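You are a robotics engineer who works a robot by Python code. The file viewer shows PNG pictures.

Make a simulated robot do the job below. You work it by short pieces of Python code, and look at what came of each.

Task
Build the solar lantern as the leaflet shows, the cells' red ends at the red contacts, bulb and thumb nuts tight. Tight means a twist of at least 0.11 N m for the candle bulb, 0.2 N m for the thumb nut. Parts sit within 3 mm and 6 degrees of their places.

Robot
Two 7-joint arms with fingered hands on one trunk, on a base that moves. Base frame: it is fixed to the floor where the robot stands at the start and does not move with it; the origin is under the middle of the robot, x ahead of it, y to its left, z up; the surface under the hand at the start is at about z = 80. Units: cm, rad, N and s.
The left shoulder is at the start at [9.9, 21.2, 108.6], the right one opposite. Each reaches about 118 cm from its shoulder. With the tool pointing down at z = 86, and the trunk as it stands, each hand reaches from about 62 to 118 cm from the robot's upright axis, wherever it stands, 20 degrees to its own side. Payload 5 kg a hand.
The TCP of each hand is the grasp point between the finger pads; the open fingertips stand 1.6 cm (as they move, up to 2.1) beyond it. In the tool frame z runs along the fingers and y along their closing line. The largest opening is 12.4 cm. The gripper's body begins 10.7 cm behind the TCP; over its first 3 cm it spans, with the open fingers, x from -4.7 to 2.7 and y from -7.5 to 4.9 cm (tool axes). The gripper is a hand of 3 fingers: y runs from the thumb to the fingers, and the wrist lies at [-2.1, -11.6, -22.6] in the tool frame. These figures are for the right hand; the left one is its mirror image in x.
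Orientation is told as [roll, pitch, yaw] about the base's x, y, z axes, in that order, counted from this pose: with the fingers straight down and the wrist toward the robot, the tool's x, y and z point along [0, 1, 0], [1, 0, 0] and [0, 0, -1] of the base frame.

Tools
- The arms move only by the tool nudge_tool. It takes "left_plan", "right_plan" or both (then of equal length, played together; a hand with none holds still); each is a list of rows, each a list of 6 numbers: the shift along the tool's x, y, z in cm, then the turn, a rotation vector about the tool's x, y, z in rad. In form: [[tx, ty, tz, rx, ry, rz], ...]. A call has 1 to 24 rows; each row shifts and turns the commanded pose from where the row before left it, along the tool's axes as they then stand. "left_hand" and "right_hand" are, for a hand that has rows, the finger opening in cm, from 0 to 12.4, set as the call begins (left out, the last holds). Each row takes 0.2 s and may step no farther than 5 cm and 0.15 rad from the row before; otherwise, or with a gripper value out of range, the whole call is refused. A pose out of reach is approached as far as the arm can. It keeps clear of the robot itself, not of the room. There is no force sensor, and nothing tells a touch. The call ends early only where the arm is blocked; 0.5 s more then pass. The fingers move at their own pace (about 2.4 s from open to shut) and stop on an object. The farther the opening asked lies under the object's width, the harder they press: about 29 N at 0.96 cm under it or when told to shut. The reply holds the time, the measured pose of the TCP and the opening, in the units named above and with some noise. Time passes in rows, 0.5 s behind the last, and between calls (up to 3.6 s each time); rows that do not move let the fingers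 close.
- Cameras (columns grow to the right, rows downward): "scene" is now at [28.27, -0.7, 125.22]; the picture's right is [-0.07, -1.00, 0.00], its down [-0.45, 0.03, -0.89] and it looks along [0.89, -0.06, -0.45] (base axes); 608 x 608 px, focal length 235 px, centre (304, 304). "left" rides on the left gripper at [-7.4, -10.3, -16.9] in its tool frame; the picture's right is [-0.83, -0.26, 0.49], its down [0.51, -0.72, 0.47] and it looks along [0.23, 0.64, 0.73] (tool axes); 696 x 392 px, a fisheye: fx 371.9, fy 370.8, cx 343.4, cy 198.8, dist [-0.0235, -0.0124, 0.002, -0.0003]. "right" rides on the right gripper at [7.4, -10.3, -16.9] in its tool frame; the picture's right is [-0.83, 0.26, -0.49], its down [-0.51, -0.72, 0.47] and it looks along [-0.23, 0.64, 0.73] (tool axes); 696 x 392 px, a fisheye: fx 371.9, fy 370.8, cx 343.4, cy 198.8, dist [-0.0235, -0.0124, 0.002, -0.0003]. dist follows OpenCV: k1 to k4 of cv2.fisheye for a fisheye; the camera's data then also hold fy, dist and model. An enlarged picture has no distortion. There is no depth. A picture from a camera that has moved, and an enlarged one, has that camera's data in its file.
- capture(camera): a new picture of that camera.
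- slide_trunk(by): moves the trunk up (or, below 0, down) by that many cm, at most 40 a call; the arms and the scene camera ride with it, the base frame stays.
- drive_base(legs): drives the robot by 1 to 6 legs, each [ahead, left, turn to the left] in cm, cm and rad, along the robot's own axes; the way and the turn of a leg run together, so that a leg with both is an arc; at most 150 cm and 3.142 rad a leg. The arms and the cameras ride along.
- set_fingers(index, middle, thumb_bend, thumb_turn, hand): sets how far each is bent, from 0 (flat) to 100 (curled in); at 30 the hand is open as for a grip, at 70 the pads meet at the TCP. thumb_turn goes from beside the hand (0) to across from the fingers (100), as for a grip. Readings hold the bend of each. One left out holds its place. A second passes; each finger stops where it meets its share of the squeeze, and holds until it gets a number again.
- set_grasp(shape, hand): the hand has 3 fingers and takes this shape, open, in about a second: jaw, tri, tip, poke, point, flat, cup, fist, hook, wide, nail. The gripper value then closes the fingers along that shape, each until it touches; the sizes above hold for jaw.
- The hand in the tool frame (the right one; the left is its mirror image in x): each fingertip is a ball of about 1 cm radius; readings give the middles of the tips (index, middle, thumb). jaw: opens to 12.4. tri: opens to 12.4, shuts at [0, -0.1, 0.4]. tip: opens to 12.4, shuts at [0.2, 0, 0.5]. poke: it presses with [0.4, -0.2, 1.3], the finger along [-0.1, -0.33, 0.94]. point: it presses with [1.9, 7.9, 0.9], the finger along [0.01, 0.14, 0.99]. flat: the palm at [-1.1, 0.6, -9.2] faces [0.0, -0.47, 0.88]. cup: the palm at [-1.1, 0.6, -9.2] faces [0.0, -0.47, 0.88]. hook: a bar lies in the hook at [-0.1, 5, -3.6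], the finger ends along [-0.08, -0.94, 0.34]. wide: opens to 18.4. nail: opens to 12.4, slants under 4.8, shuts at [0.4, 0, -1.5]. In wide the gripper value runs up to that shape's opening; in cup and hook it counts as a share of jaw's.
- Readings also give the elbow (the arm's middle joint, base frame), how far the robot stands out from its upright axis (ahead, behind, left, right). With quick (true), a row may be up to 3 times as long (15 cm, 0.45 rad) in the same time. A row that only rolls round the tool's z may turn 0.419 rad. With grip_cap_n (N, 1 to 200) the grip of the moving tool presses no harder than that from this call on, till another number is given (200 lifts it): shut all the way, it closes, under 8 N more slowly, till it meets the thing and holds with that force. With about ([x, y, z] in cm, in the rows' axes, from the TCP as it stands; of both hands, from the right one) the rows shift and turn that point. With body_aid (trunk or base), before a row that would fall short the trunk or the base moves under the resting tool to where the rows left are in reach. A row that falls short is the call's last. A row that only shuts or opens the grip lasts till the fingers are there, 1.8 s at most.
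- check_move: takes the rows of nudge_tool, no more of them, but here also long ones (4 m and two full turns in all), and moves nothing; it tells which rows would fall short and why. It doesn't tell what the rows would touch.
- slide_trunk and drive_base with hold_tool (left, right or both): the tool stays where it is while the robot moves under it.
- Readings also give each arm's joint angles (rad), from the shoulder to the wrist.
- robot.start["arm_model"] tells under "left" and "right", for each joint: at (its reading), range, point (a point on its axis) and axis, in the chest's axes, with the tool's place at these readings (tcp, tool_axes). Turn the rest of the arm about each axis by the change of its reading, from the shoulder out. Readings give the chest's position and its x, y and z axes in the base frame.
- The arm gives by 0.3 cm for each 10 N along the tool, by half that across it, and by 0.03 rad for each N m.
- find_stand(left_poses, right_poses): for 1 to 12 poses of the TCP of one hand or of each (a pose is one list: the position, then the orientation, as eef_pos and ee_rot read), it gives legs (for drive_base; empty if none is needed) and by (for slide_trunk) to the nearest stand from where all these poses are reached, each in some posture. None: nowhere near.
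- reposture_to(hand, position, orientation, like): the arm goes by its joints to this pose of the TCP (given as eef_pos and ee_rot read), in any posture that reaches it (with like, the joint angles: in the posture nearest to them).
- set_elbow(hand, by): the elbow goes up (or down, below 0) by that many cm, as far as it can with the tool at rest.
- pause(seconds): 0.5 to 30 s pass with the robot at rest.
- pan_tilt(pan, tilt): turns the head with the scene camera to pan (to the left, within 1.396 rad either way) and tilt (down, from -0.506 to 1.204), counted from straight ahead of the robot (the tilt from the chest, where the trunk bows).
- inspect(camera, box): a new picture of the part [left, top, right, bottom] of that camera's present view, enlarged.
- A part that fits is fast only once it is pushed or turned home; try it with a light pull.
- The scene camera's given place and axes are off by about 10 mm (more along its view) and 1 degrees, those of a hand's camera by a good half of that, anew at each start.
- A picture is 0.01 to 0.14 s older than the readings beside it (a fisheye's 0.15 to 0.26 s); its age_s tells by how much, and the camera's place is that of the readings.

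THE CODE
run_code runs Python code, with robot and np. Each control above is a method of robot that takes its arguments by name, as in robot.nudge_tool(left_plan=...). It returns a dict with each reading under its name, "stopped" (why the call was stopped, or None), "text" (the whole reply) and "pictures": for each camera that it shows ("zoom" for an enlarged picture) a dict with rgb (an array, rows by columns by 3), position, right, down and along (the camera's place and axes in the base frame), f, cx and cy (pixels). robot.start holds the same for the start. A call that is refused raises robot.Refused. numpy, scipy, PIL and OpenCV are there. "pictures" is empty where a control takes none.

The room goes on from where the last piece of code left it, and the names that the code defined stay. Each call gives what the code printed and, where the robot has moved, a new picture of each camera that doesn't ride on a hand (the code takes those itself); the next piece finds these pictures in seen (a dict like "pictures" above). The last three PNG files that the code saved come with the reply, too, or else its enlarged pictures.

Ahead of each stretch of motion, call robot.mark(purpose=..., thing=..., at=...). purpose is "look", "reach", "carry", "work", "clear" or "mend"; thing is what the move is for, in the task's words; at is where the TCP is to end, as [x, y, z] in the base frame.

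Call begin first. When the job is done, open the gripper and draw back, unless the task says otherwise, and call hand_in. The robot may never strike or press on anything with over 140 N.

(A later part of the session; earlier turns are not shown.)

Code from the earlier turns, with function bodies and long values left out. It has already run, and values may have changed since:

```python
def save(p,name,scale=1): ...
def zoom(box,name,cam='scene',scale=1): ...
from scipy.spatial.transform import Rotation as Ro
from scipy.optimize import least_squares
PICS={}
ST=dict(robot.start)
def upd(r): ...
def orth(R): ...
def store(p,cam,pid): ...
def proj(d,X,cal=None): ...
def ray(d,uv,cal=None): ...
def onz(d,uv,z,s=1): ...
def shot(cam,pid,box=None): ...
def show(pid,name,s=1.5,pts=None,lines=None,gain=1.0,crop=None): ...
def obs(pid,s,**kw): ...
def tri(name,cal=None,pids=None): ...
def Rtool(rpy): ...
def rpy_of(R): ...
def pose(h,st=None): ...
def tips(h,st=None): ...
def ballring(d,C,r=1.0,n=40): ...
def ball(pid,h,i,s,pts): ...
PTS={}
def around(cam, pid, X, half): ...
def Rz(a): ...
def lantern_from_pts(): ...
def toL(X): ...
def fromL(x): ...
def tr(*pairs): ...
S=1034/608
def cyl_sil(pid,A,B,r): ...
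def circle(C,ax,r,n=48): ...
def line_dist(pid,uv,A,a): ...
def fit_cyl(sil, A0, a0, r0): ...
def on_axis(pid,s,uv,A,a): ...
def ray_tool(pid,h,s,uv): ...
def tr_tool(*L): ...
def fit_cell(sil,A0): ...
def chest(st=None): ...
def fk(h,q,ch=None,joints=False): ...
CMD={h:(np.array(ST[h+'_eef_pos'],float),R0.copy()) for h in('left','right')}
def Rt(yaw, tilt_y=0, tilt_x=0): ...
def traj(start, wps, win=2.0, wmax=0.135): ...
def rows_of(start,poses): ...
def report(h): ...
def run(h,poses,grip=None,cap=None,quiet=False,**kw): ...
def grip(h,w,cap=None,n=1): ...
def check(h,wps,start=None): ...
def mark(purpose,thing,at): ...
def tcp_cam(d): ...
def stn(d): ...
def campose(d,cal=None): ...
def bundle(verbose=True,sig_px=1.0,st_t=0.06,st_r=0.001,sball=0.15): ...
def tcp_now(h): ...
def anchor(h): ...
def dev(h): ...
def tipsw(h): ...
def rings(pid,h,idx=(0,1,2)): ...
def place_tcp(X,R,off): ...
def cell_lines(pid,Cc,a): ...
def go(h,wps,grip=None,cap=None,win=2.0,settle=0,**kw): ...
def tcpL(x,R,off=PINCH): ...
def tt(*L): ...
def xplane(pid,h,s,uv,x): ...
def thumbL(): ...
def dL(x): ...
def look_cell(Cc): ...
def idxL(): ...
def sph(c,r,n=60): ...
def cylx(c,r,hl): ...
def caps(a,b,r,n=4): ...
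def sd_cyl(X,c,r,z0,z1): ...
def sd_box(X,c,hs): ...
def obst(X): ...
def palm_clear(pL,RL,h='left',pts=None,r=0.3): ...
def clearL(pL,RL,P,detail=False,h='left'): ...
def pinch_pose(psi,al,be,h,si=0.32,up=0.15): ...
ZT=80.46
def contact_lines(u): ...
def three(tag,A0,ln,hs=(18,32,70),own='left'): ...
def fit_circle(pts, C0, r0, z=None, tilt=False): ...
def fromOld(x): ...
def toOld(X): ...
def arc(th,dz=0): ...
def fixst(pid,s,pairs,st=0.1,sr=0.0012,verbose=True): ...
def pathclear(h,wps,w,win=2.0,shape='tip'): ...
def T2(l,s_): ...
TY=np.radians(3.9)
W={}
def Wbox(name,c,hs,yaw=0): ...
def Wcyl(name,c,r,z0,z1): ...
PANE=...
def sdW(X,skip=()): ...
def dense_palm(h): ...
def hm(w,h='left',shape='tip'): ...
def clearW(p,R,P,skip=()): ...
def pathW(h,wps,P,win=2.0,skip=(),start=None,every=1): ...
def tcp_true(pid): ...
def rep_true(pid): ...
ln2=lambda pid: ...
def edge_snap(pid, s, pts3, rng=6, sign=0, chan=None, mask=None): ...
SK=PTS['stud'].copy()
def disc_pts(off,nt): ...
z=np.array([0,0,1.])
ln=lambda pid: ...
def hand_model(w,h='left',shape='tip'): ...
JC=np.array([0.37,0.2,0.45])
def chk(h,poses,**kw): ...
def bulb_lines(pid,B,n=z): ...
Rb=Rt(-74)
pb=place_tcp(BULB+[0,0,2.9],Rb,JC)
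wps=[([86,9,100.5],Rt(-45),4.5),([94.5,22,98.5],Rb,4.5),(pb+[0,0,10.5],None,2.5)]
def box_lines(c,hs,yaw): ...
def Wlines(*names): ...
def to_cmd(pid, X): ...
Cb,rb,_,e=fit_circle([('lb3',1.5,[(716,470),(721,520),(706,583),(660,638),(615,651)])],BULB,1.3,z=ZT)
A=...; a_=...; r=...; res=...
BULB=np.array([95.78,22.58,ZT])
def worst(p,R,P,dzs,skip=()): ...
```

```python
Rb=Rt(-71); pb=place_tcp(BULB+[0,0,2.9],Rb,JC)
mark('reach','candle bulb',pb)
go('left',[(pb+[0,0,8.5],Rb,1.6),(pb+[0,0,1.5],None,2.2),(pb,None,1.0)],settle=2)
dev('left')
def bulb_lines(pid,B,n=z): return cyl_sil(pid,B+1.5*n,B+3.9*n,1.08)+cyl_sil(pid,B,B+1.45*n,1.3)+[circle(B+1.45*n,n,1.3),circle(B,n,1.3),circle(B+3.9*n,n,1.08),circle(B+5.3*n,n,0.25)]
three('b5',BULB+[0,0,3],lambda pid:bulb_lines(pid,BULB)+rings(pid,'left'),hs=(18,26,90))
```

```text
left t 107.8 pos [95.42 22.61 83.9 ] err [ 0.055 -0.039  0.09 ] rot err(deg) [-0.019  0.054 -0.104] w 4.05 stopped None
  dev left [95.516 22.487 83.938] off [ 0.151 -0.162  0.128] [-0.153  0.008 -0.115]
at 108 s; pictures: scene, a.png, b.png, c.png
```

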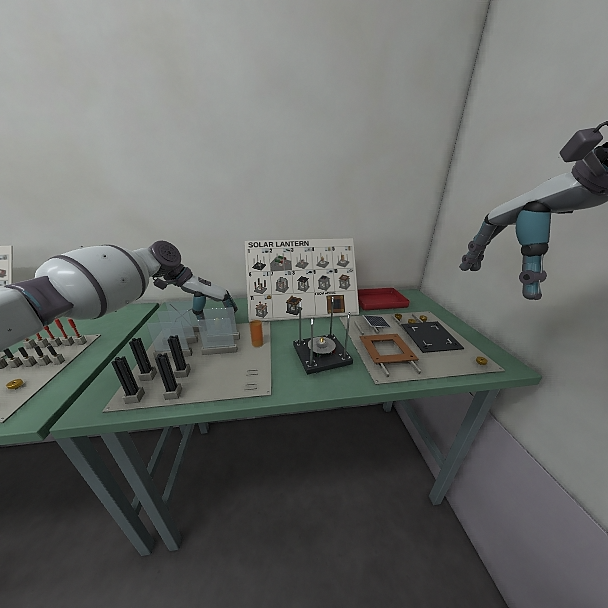

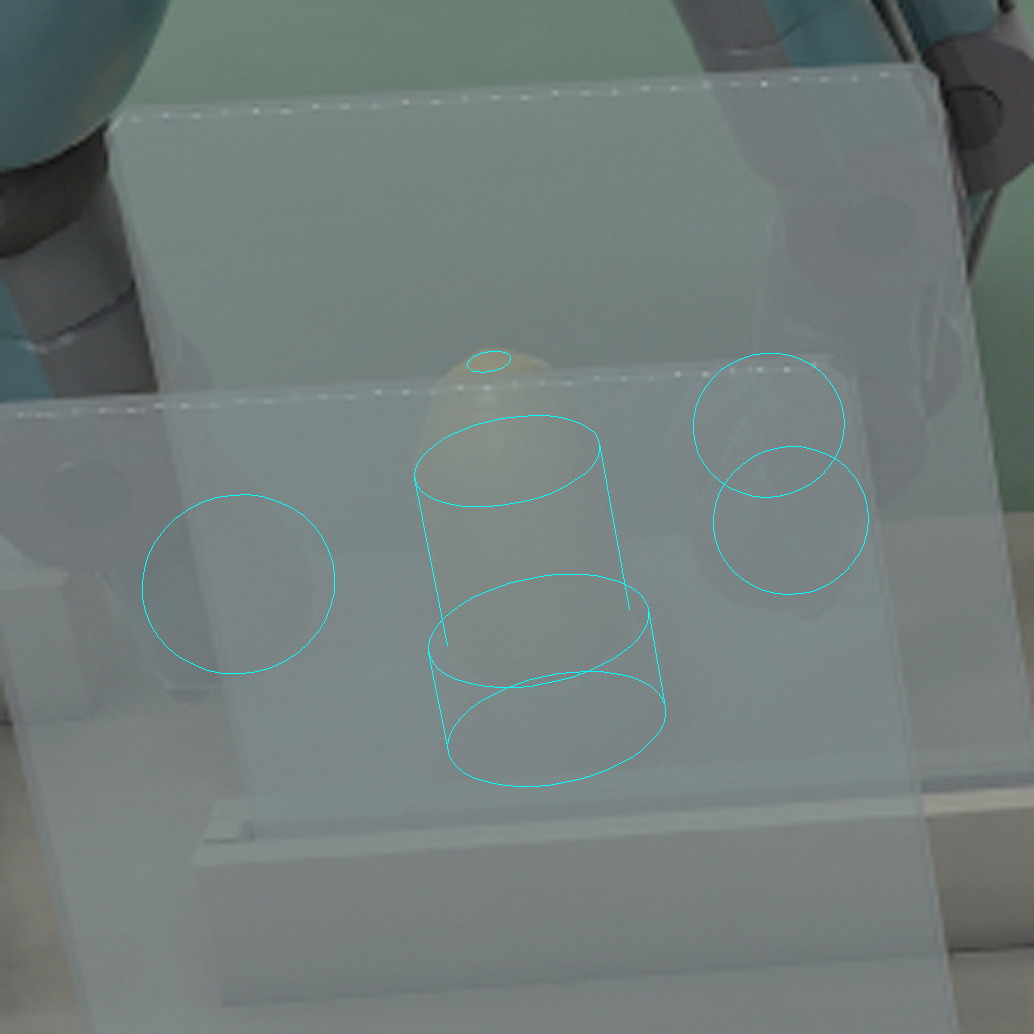

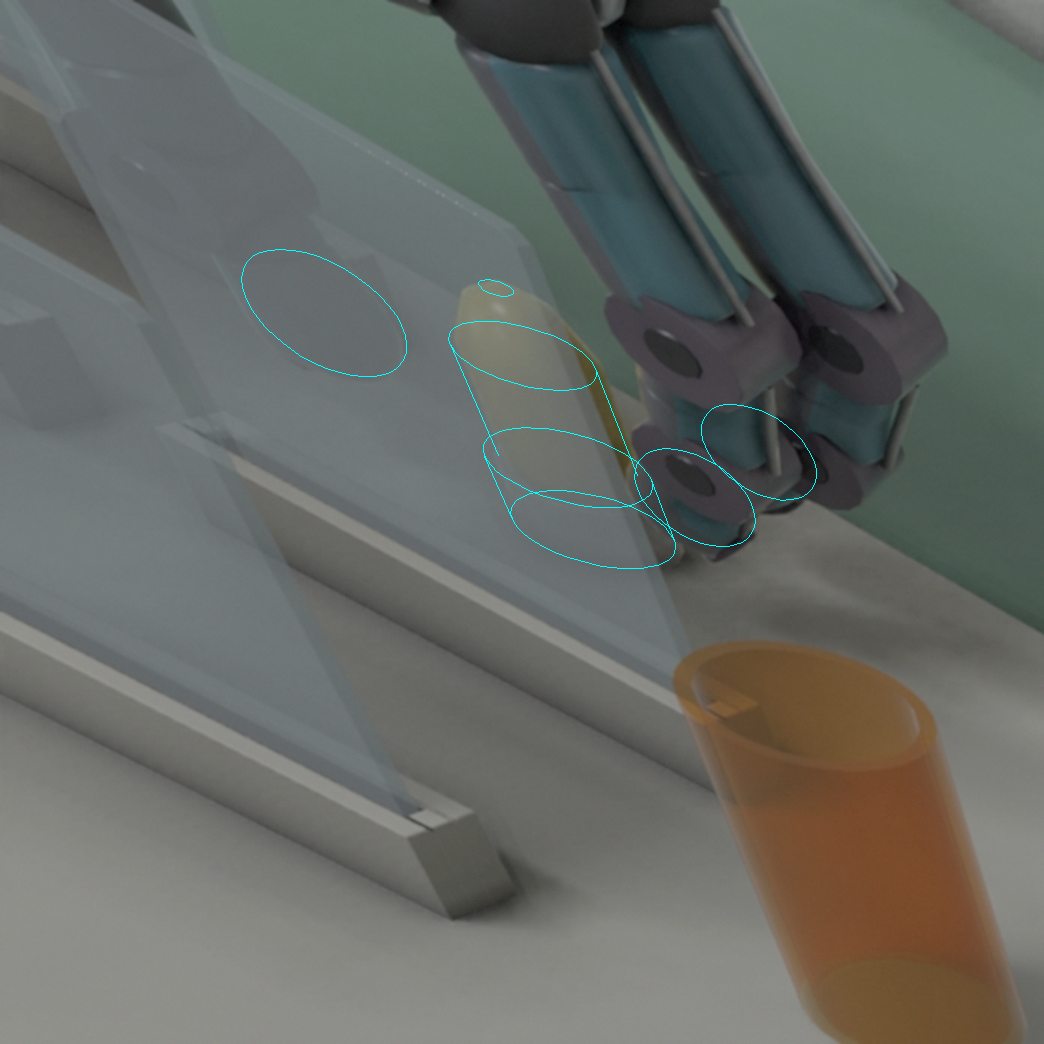

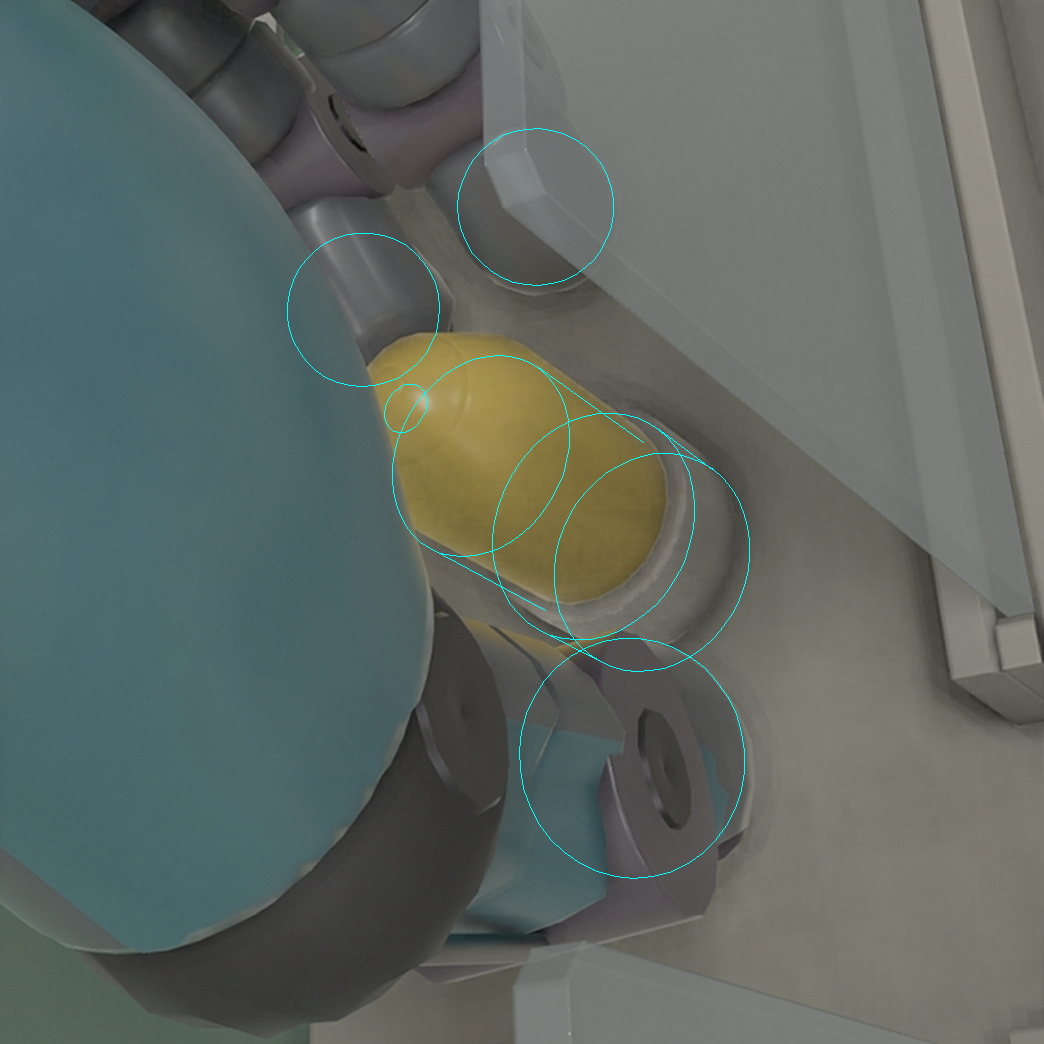

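```python
u=proj('lb5',BULB+[0,0,2.7])*1.5; X=onz('lb5',u+[-9,-17],ZT+2.7,1.5); p,R=tcp_true('lb5'); t=R.T@(X-p); print('bulb in tool',t)
```

```text
bulb in tool [0.324 0.233 0.779]
at 108 s; pictures: none, as the robot has not moved
```

```python
grip('left',0,cap=12,n=1)
around('left','lb6',BULB+[0,0,3],90); show('lb6','a.png',gain=1.3,lines=bulb_lines('lb6',BULB)+rings('lb6','left'))
around('scene','sb6',BULB+[0,0,3],18); show('sb6','b.png',s=1.7,gain=1.3,lines=bulb_lines('sb6',BULB))
dev('left')
```

```text
left t 109.7 pos [95.42 22.61 83.91] err [ 0.055 -0.039  0.1  ] rot err(deg) [-0.019  0.054 -0.104] w 1.11 stopped None
  tips [[-0.85, 1.56, 0.51], [1.6, 1.41, 0.5], [0.04, -1.78, 0.29]] bend [66.0, 67.0, 65.0, 100.0]
  dev left [95.518 22.485 83.95 ] off [ 0.153 -0.163  0.14 ] [-0.16   0.001 -0.112]
at 110 s; pictures: scene, a.png, b.png
```

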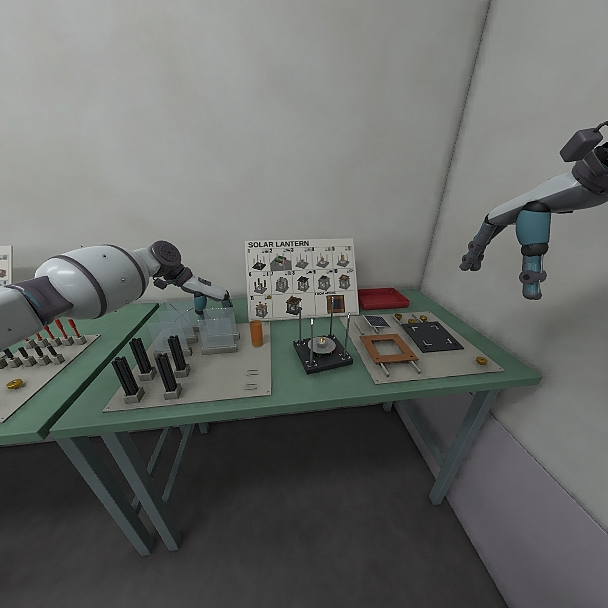

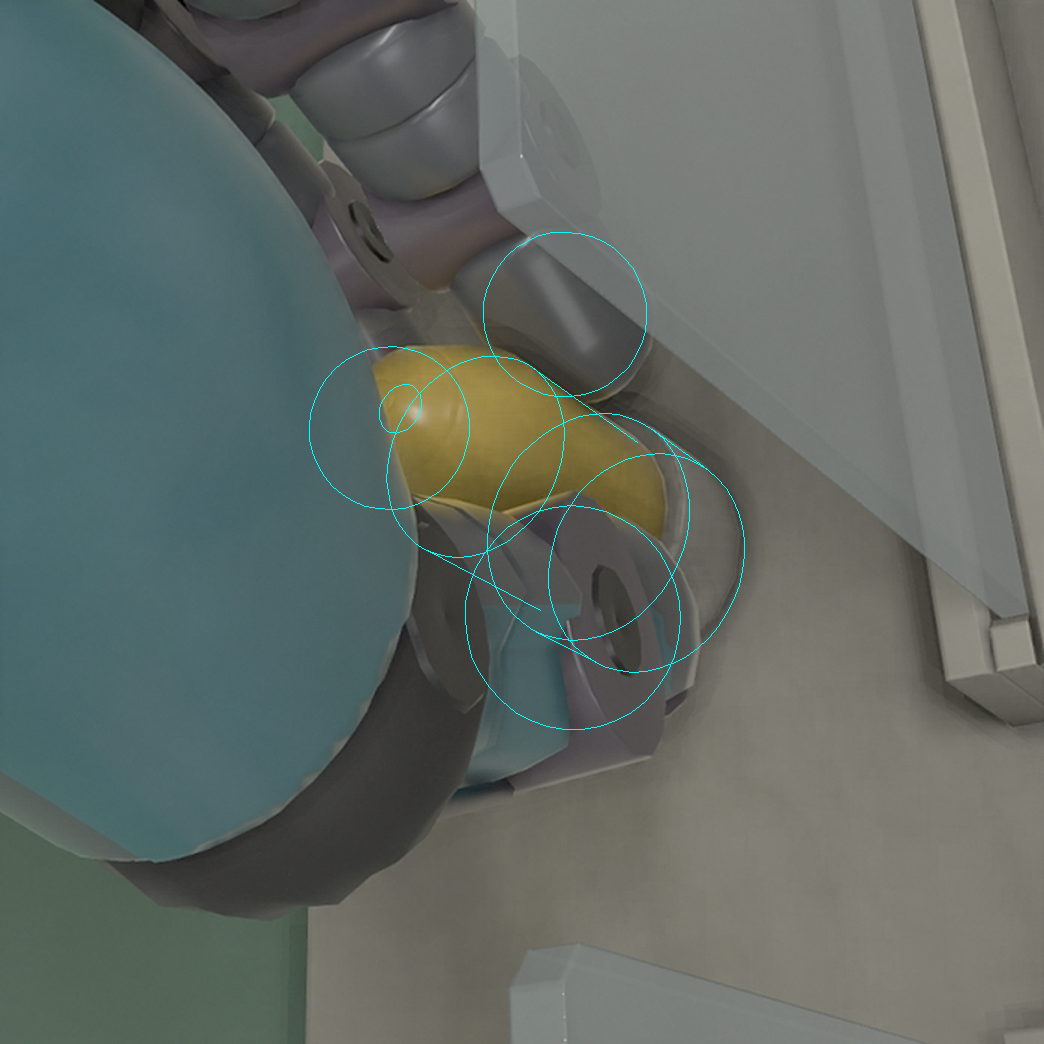

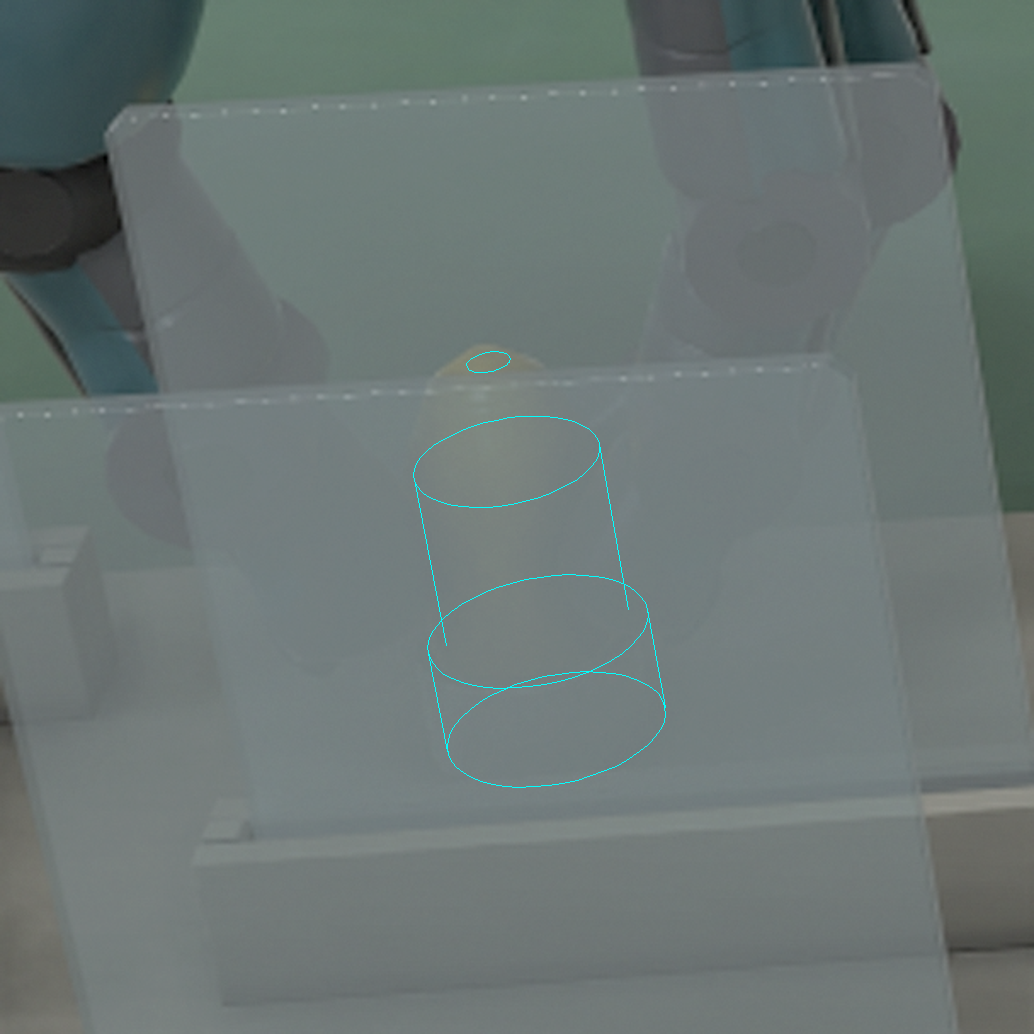

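```python
BO=np.array([0.36,0.12,3.42])   # bulb bottom centre in the tool frame
P=hm(1.2,shape='jaw'); P['bulb']=np.vstack([circle(BO-[0,0,k],z,1.3,24) for k in(0,0.7,1.4,2.5,3.5)])
R1=Rt(80); pa=place_tcp(SK+[0,0,86.7],R1,BO); p0=CMD['left'][0]
wps=[(p0+[0,0,2],None,1.5),(p0+[0,0,12.5],None,3.2),([91,18,100.5],Rt(-52),4,0.145),([85,2,102.3],Rt(10),4,0.145),([pa[0],pa[1],102.0],Rt(60),4,0.145),(pa+[0,0,5],R1,2.8,0.145),(pa,None,1.5)]
ps=pathW('left',wps,P,skip=('bulb',)); check('left',wps)
```

```text
[95.4 22.6 84.2] [('tdist', 1.14, 'paneL3'), ('tbase', 1.26, 'paneR2')]
[95.4 22.6 85.4] [('tdist', 1.14, 'paneL3'), ('tbase', 1.75, 'paneR2')]
[95.4 22.6 87.8] [('tdist', 1.54, 'paneL3'), ('iprox', 2.57, 'paneR2')]
[95.4 22.6 90.8] [('tdist', 2.12, 'paneR2'), ('ttip', 2.7, 'paneR2')]
[95.3 22.6 93.9] [('ttip', 2.99, 'paneR2'), ('tdist', 3.07, 'paneR2')]
[94.7 21.9 96.5] [('bulb', 2.81, 'paneR2'), ('ttip', 4.05, 'paneR2')]
[93.1 20.2 98.5] [('bulb', 3.3, 'paneR2'), ('palm', 4.77, 'leaflet')]
[ 91.4  18.2 100. ] [('palm', 4.57, 'leaflet'), ('bulb', 4.67, 'paneR2')]
[ 90.3  16.2 100.7] [('palm', 4.63, 'leaflet'), ('mid', 5.38, 'leaflet')]
[ 89.5  14.1 100.9] [('palm', 4.87, 'leaflet'), ('bulb', 5.65, 'paneR2')]
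[ 88.8  12.  101.2] [('palm', 5.61, 'leaflet'), ('bulb', 6.44, 'paneR2')]
[ 88.    9.9 101.4] [('palm', 6.73, 'leaflet'), ('mid', 7.56, 'leaflet')]
[ 87.2   7.9 101.6] [('palm', 8.0, 'leaflet'), ('mid', 8.58, 'leaflet')]
[ 86.4   5.8 101.9] [('bulb', 9.28, 'rodFL'), ('palm', 9.3, 'leaflet')]
[ 85.6   3.7 102.1] [('bulb', 7.32, 'rodFL'), ('itip', 8.05, 'rodFL')]
[ 85.    1.6 102.2] [('bulb', 5.5, 'rodFL'), ('itip', 6.68, 'rodFL')]
[ 84.5  -0.4 102.2] [('bulb', 3.89, 'rodFL'), ('itip', 5.52, 'rodFL')]
[ 84.1  -2.5 102.2] [('bulb', 2.78, 'rodFL'), ('itip', 4.69, 'rodFL')]
[ 83.7  -4.5 102.1] [('bulb', 2.48, 'rodFL'), ('itip', 4.39, 'rodFL')]
[ 83.2  -6.6 102.1] [('bulb', 2.83, 'rodFL'), ('itip', 4.57, 'rodFL')]
[ 82.8  -8.6 102. ] [('bulb', 4.04, 'rodFL'), ('itip', 5.29, 'rodFL')]
[ 82.5 -10.2 101.4] [('bulb', 5.09, 'rodFL'), ('itip', 5.68, 'rodFL')]
[ 82.4 -10.7  99.4] [('ttip', 4.74, 'rodNR'), ('tdist', 4.81, 'rodNR')]
[ 82.4 -10.7  96.7] [('tdist', 3.13, 'rodNR'), ('idist', 3.52, 'rodFL')]
[ 82.4 -10.7  94.6] [('tdist', 2.35, 'rodNR'), ('iprox', 2.81, 'rodFL')]
[ 82.4 -10.7  93. ] [('iprox', 2.08, 'rodFL'), ('tdist', 2.12, 'rodNR')]
[ 82.4 -10.7  91.6] [('tdist', 1.15, 'rodNR'), ('iprox', 1.91, 'rodFL')]
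[ 82.4 -10.7  90.5] [('tdist', 0.81, 'rodNR'), ('bulb', 1.21, 'stud')]
[ 82.4 -10.7  90.1] [('tdist', 0.78, 'rodNR'), ('bulb', 1.01, 'stud')]
24 every row is in reach
left fingertips at the last pose, as now bent (base frame): [[83.5, -9.4, 89.7], [81.1, -9.1, 89.7], [82.1, -12.5, 89.9]]
at 110 s; pictures: scene
```

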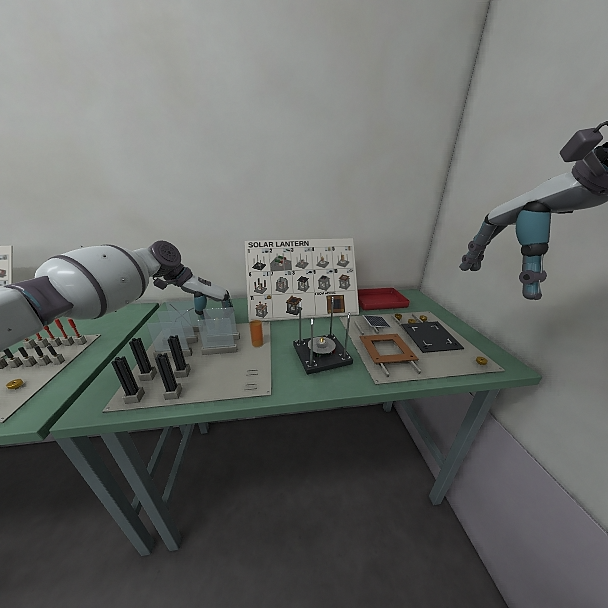

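```python
R1=Rt(68); pa=place_tcp(SK+[0,0,86.7],R1,BO)
wps=[(p0+[0,0,2],None,1.7),(p0+[0,0,12.5],None,3.3),([91,18,100.8],Rt(-52),4,0.147),([85,2,102.3],Rt(-12),4,0.147),([pa[0],pa[1],102.0],Rt(18),4,0.147),(pa+[0,0,4],Rt(50),3,0.147),(pa,R1,2,0.147)]
ps=traj(CMD['left'],wps,1.5); print(len(ps), max(np.linalg.norm(r[3:]) for r in rows_of(CMD['left'],ps)))
print(min(min(v[0] for v in clearW(p,R,P,('bulb',)).values()) for p,R in ps))
mark('carry','candle bulb',pa)
go('left',wps,win=1.5,settle=max(0,24-len(ps)))
```

```text
23 0.14263609811488306
0.94
left t 115.0 pos [ 82.45 -10.96  90.17] err [ 0.109 -0.166  0.05 ] rot err(deg) [ 0.021 -0.255  0.067] w 1.09 stopped None
at 115 s; pictures: scene
```

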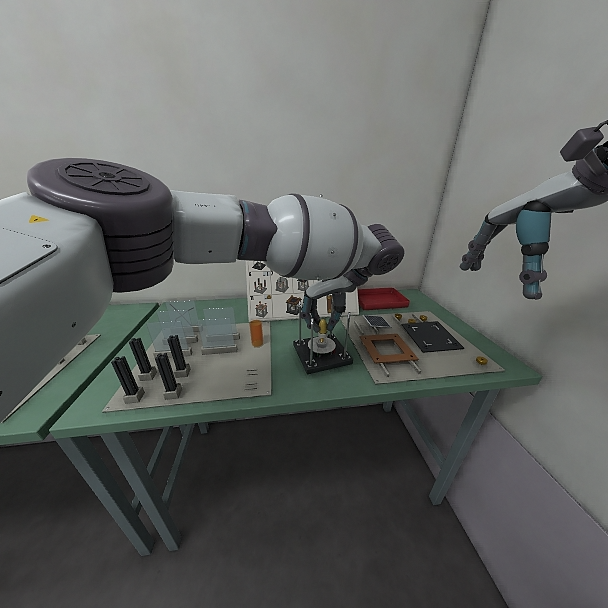

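```python
dev('left'); print(ST['left_fingertips'],ST['left_elbow'],ST['left_joint angles'])
B=CMD['left'][0]+CMD['left'][1]@BO
three('b7',B+[0,0,1],lambda pid:bulb_lines(pid,B)+[circle(PTS['stud'],z,0.3),circle(SK+[0,0,84.85],z,1.5)],hs=(16,24,80))
```

```text
dev left [ 82.437 -10.808  90.164] off [ 0.096 -0.013  0.044] [ 0.03  -0.241  0.069]
[[-0.81, 1.44, 0.33], [1.6, 1.41, 0.5], [-0.02, -1.73, 0.4]] [56.42, 18.24, 120.58] [2.477, 0.009, -1.89, 1.271, 1.48, -1.829, 2.358]
at 115 s; pictures: a.png, b.png, c.png
```

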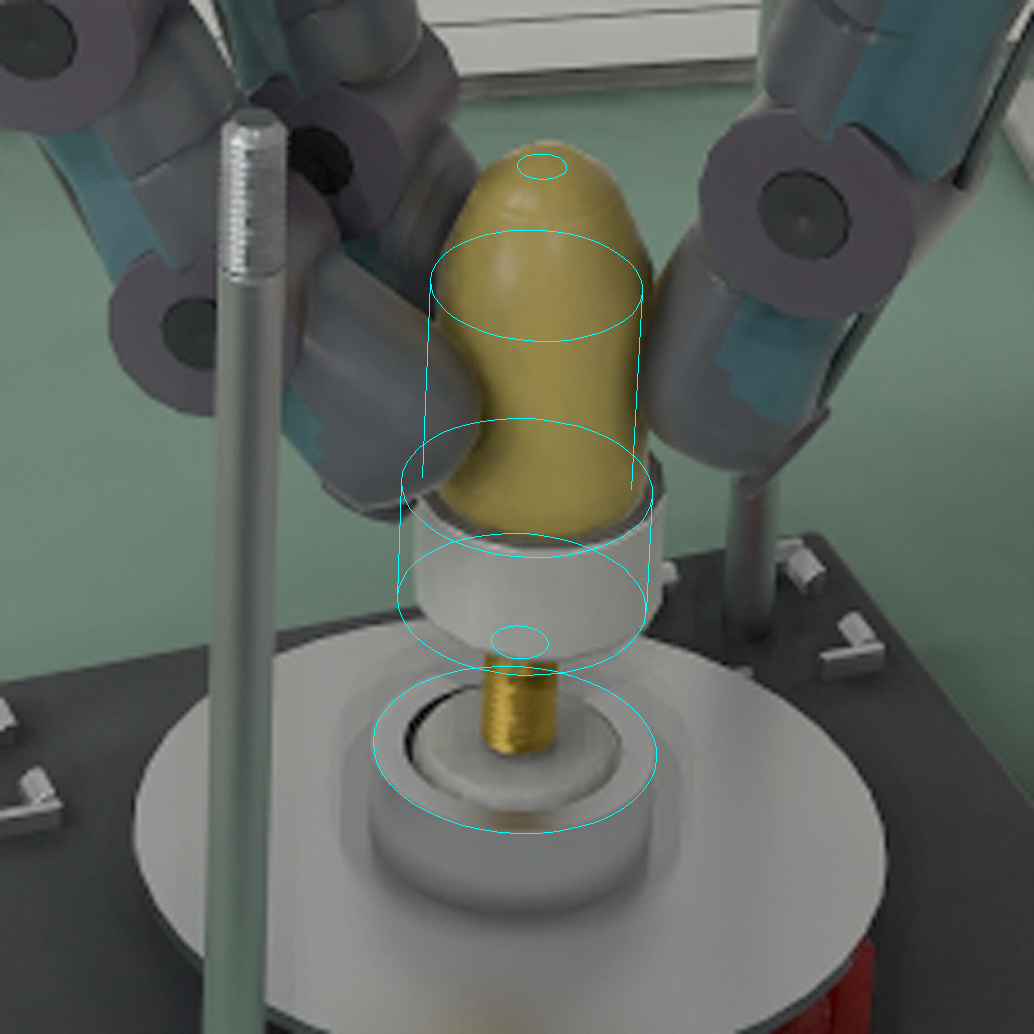

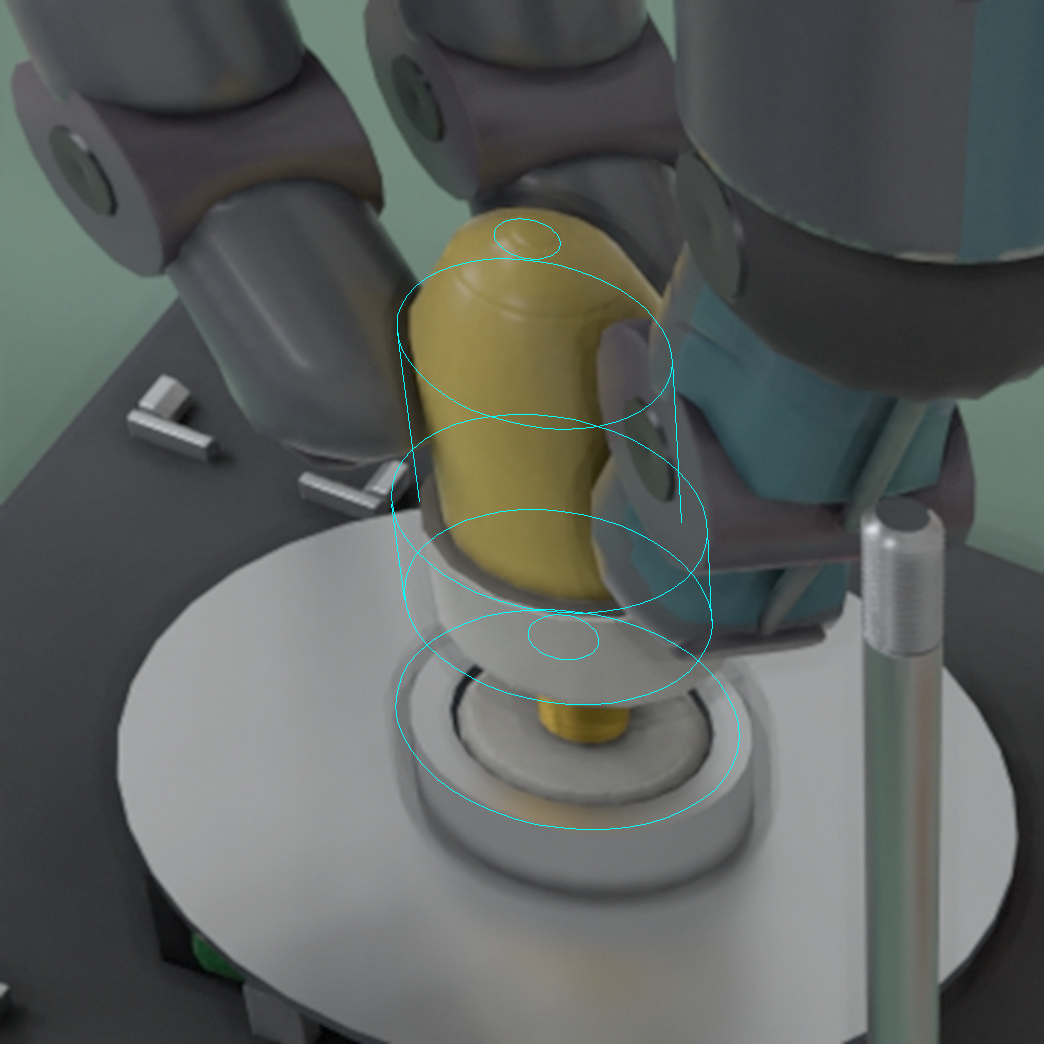

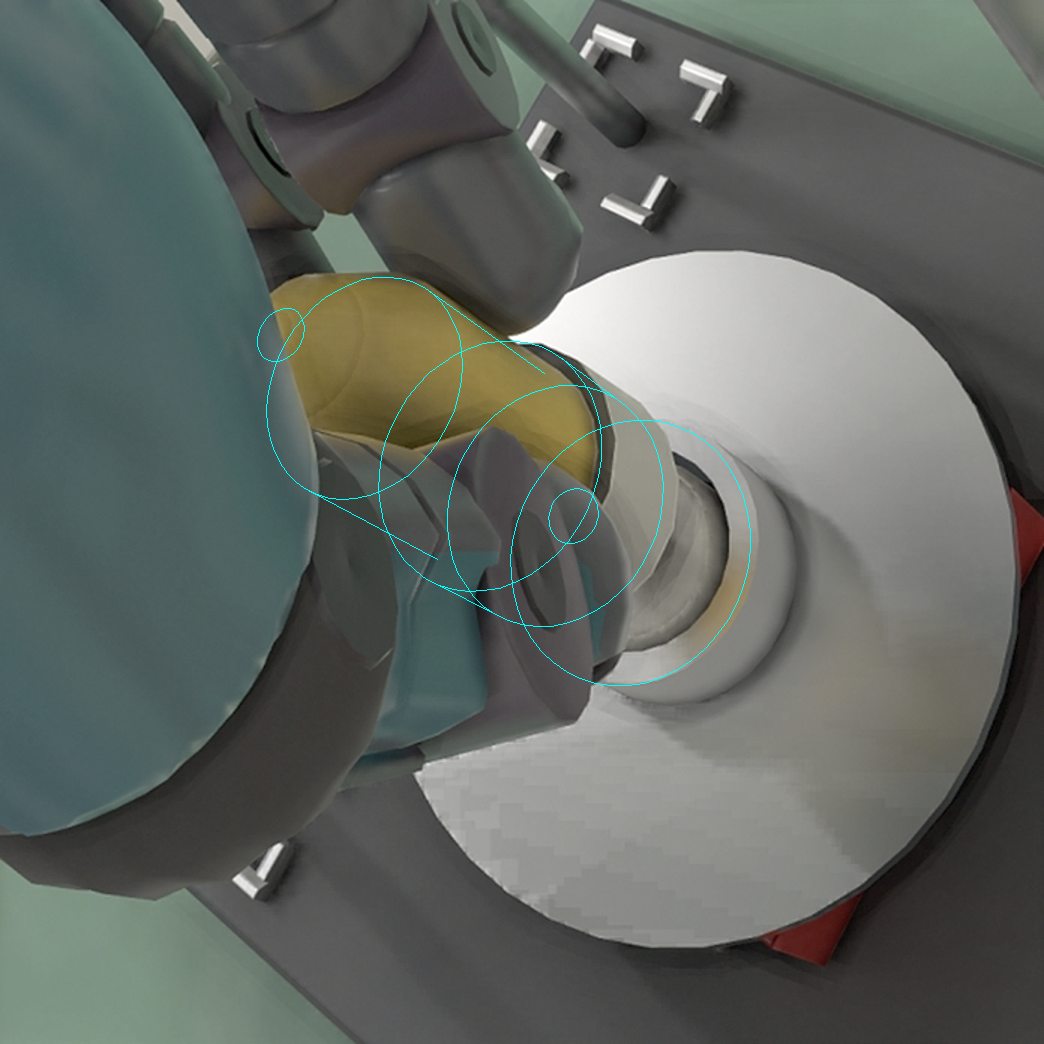

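```python
print(proj('rb7',PTS['tNR'])*1.5,proj('rb7',SK+[0,0,85.1])*1.5,proj('sb7',PTS['tNL'])*S,proj('sb7',SK+[0,0,85.1])*S)
fixst('rb7',1.5,[(PTS['tNR'],(902,516)),(SK+[0,0,85.1],(585,proj('rb7',SK+[0,0,85.1])[1]*1.5+2))])
fixst('sb7',S,[(PTS['tNL'],(255,119)),(SK+[0,0,85.1],(519.5,proj('sb7',SK+[0,0,85.1])[1]*S))])
def fit_rev(rings_,tips,B0,free_r=True):
    # body of revolution: rings_=[(h,r,[(pid,s,[px])])], tips=[(h,pid,s,px)]
    def un(x): n=np.array([x[3],x[4],1.]); return x[:3],n/np.linalg.norm(n)
    def f(x):
        B,n=un(x); out=[]
        for h_,r_,obs_ in rings_:
            C=B+h_*n
            for p,s,L in obs_:
                for uv in L:
                    o,v=ray(p,np.array(uv,float)/s); X=o+v*np.dot(C-o,n)/np.dot(v,n); d=X-C; e=d/np.linalg.norm(d)
                    t=np.cross(n,e); m=np.cross(v,t); m/=np.linalg.norm(m); out.append((np.linalg.norm(d)-r_-x[5])*abs(np.dot(m,e)))
        for h_,p,s,uv in tips:
            o,v=ray(p,np.array(uv,float)/s); d=B+(h_+x[6])*n-o; out+=list(2*(d-v*np.dot(d,v)))
        return np.r_[out,x[5]*(0.3 if free_r else 30),x[6]*0.3]
    q=least_squares(f,[*B0,0,0,0,0]); B,n=un(q.x); print('B',B,'tilt',np.degrees(n[:2]),'dr,dh',q.x[5:],'rms',np.sqrt(np.mean(q.fun**2)).round(3)); return B,n
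sb_=[(416,597),(440,630),(480,653),(530,662),(590,657),(635,636),(661,600)]; st_=[(413,497),(440,530),(490,551),(540,557),(600,548),(645,520),(663,490)]
rb_=[(440,630),(480,672),(540,700),(600,709),(660,703),(700,688)]; rt_=[(421,520),(440,562),(490,596),(550,613),(610,614)]
lb_=[(645,408),(670,445),(678,490),(668,545),(640,590)]; lt_=[(530,343),(575,357),(605,395),(616,440),(610,490)]
B1,n1=fit_rev([(0,1.3,[('sb7',S,sb_),('rb7',1.5,rb_)]),(1.4,1.3,[('sb7',S,st_),('rb7',1.5,rt_)])],[(5.4,'sb7',S,(548,153)),(5.4,'rb7',1.5,(530,236))],B)
B2,n2=fit_rev([(0,1.3,[('sb7',S,sb_),('rb7',1.5,rb_),('lb7',1.5,lb_)]),(1.4,1.3,[('sb7',S,st_),('rb7',1.5,rt_),('lb7',1.5,lt_)])],[(5.4,'sb7',S,(548,153)),(5.4,'rb7',1.5,(530,236))],B)
print(B1-PTS['stud'])
for pid,nm,s in(('sb7','a.png',1.7),('rb7','b.png',1.5),('lb7','c.png',1.5)): show(pid,nm,s=s,gain=1.4,lines=bulb_lines(pid,B1,n1)+cyl_sil(pid,SK+[0,0,85],SK+[0,0,86.1],0.39))
```

```text
[887.34  503.113] [570.283 704.424] [254.274 118.615] [516.343 729.516]
  fix rb7 [0.001 0.092 0.145] [-0.042  0.088  0.052] res [ 0.6 -2.8 -0.7  3.3]
  fix sb7 [ 0.01  -0.017 -0.   ] [ 0.035 -0.     0.014] res [ 0.9 -0.1 -1.   0.2]
B [ 82.089 -10.675  86.847] tilt [-1.927  1.419] dr,dh [-0.002  0.009] rms 0.026
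B [ 82.184 -10.695  86.819] tilt [-2.615  1.653] dr,dh [0.035 0.02 ] rms 0.035
[ 0.038 -0.126  0.643]
at 115 s; pictures: a.png, b.png, c.png
```

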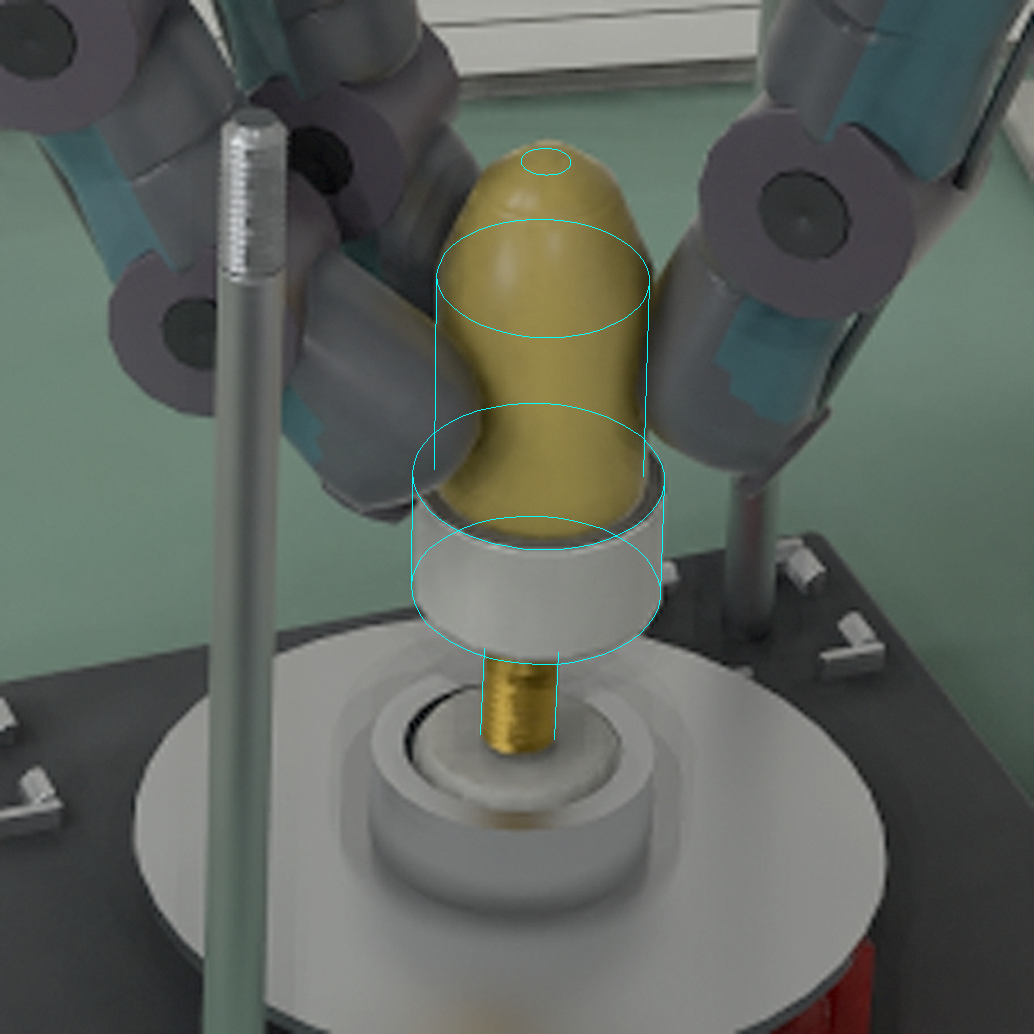

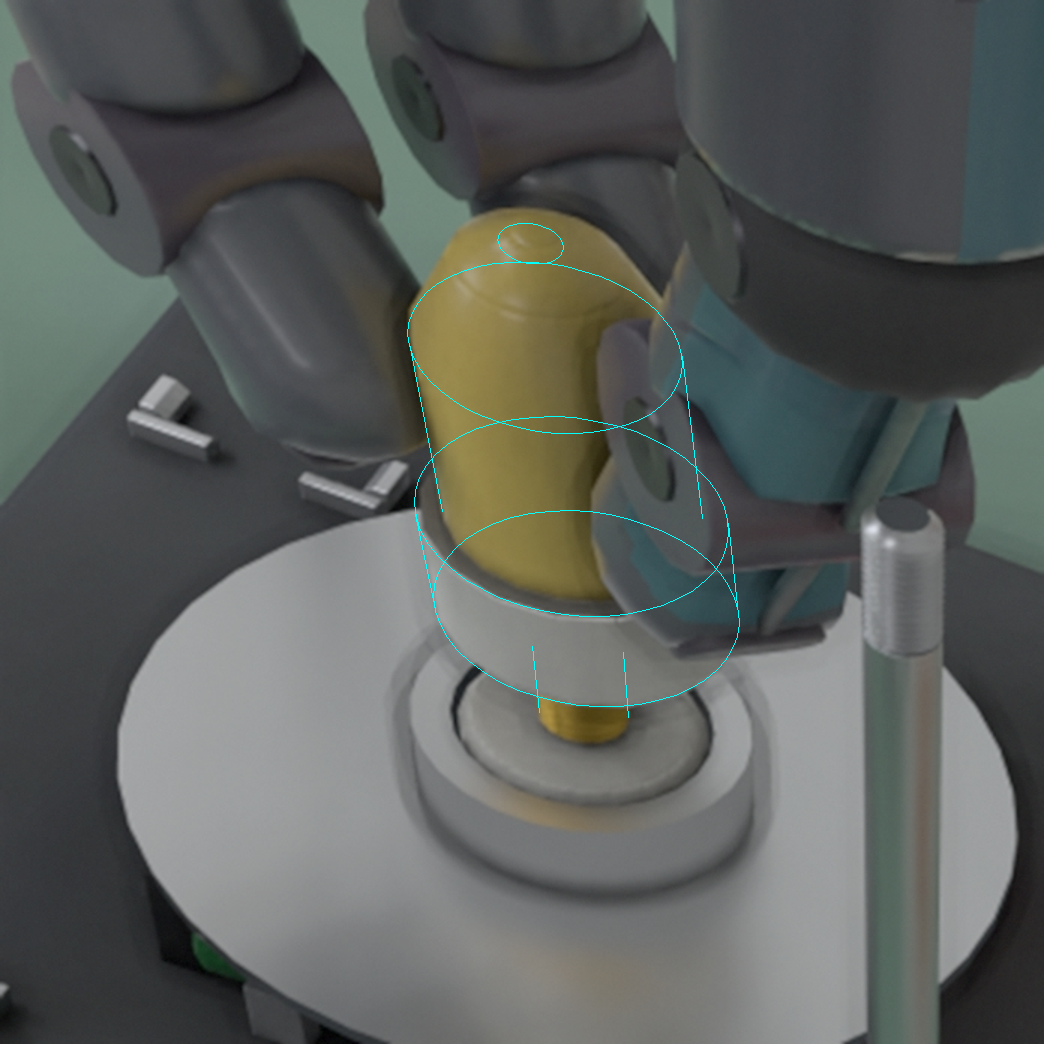

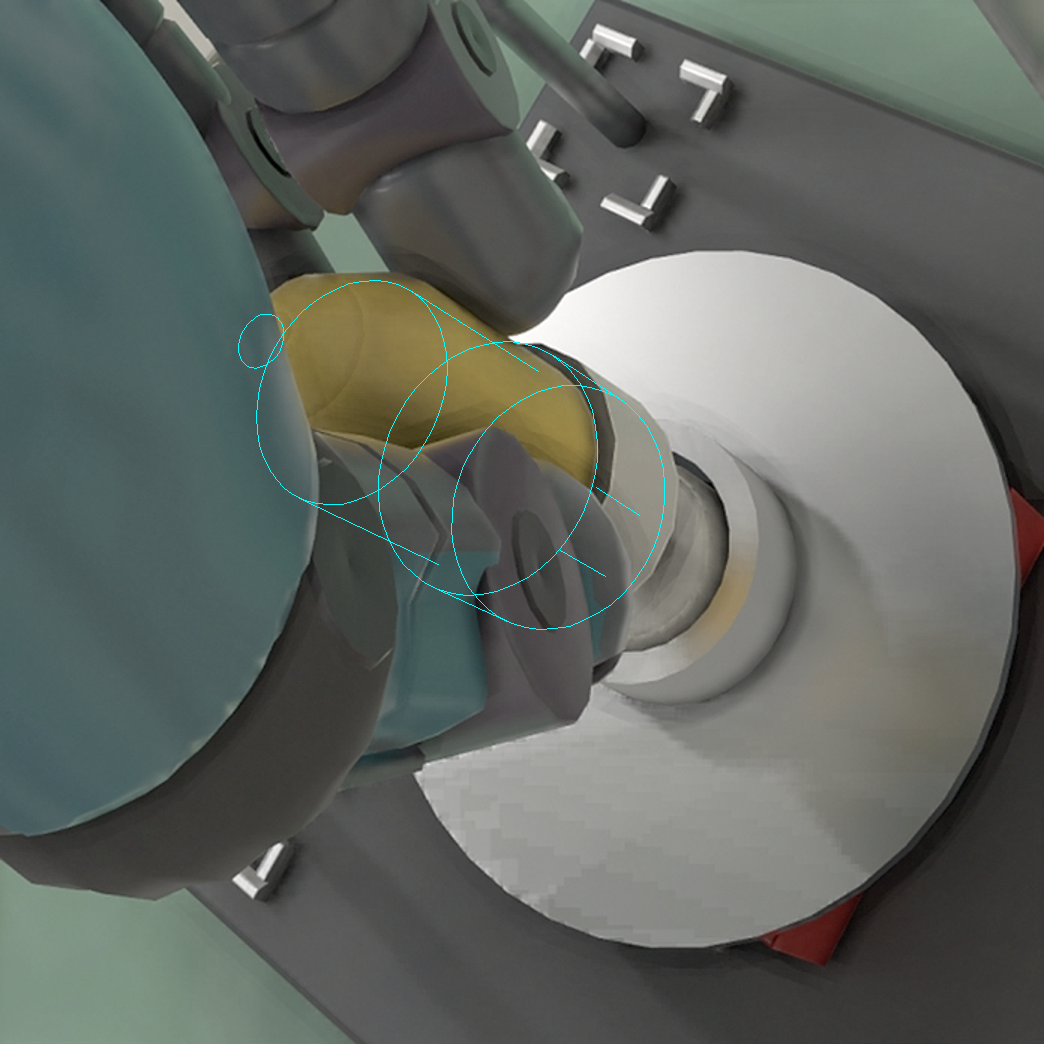

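```python
Bm=np.array([82.11,-10.68,86.84]); nm=np.array([-np.radians(2.0),np.radians(1.4),1.]); nm/=np.linalg.norm(nm)
p0,Rc=CMD['left']; BO1=Rc.T@(Bm-p0); print(BO1)
def align(n,t=z):
    ax=np.cross(n,t); s_=np.linalg.norm(ax); return Ro.from_rotvec(ax/s_*np.arcsin(min(1,s_))).as_matrix() if s_>1e-9 else np.eye(3)
R2=align(nm)@Rc
p1=place_tcp(SK+[0,0,86.5],R2,BO1); p2=place_tcp(SK+[0,0,85.7],R2,BO1)
mark('carry','candle bulb',p2)
go('left',[(p1,R2,0.25,0.025),(p2,None,0.25)],win=1.0,settle=2)
dev('left'); print(ST['left_fingertips'])
B=SK+[0,0,85.7]
three('b8',B+[0,0,1.5],lambda pid:bulb_lines(pid,B)+[circle(SK+[0,0,84.85],z,1.5)],hs=(16,24,80))
```

```text
[0.257 0.019 3.28 ]
left t 116.6 pos [ 82.46 -10.75  89.16] err [ 0.063 -0.008  0.194] rot err(deg) [-0.084 -0.12   0.135] w 1.13 stopped None
  dev left [ 82.471 -10.957  89.039] off [ 0.074 -0.215  0.073] [-0.022 -0.278  0.081]
[[-0.81, 1.44, 0.33], [1.6, 1.41, 0.5], [-0.02, -1.73, 0.4]]
at 117 s; pictures: scene, a.png, b.png, c.png
```

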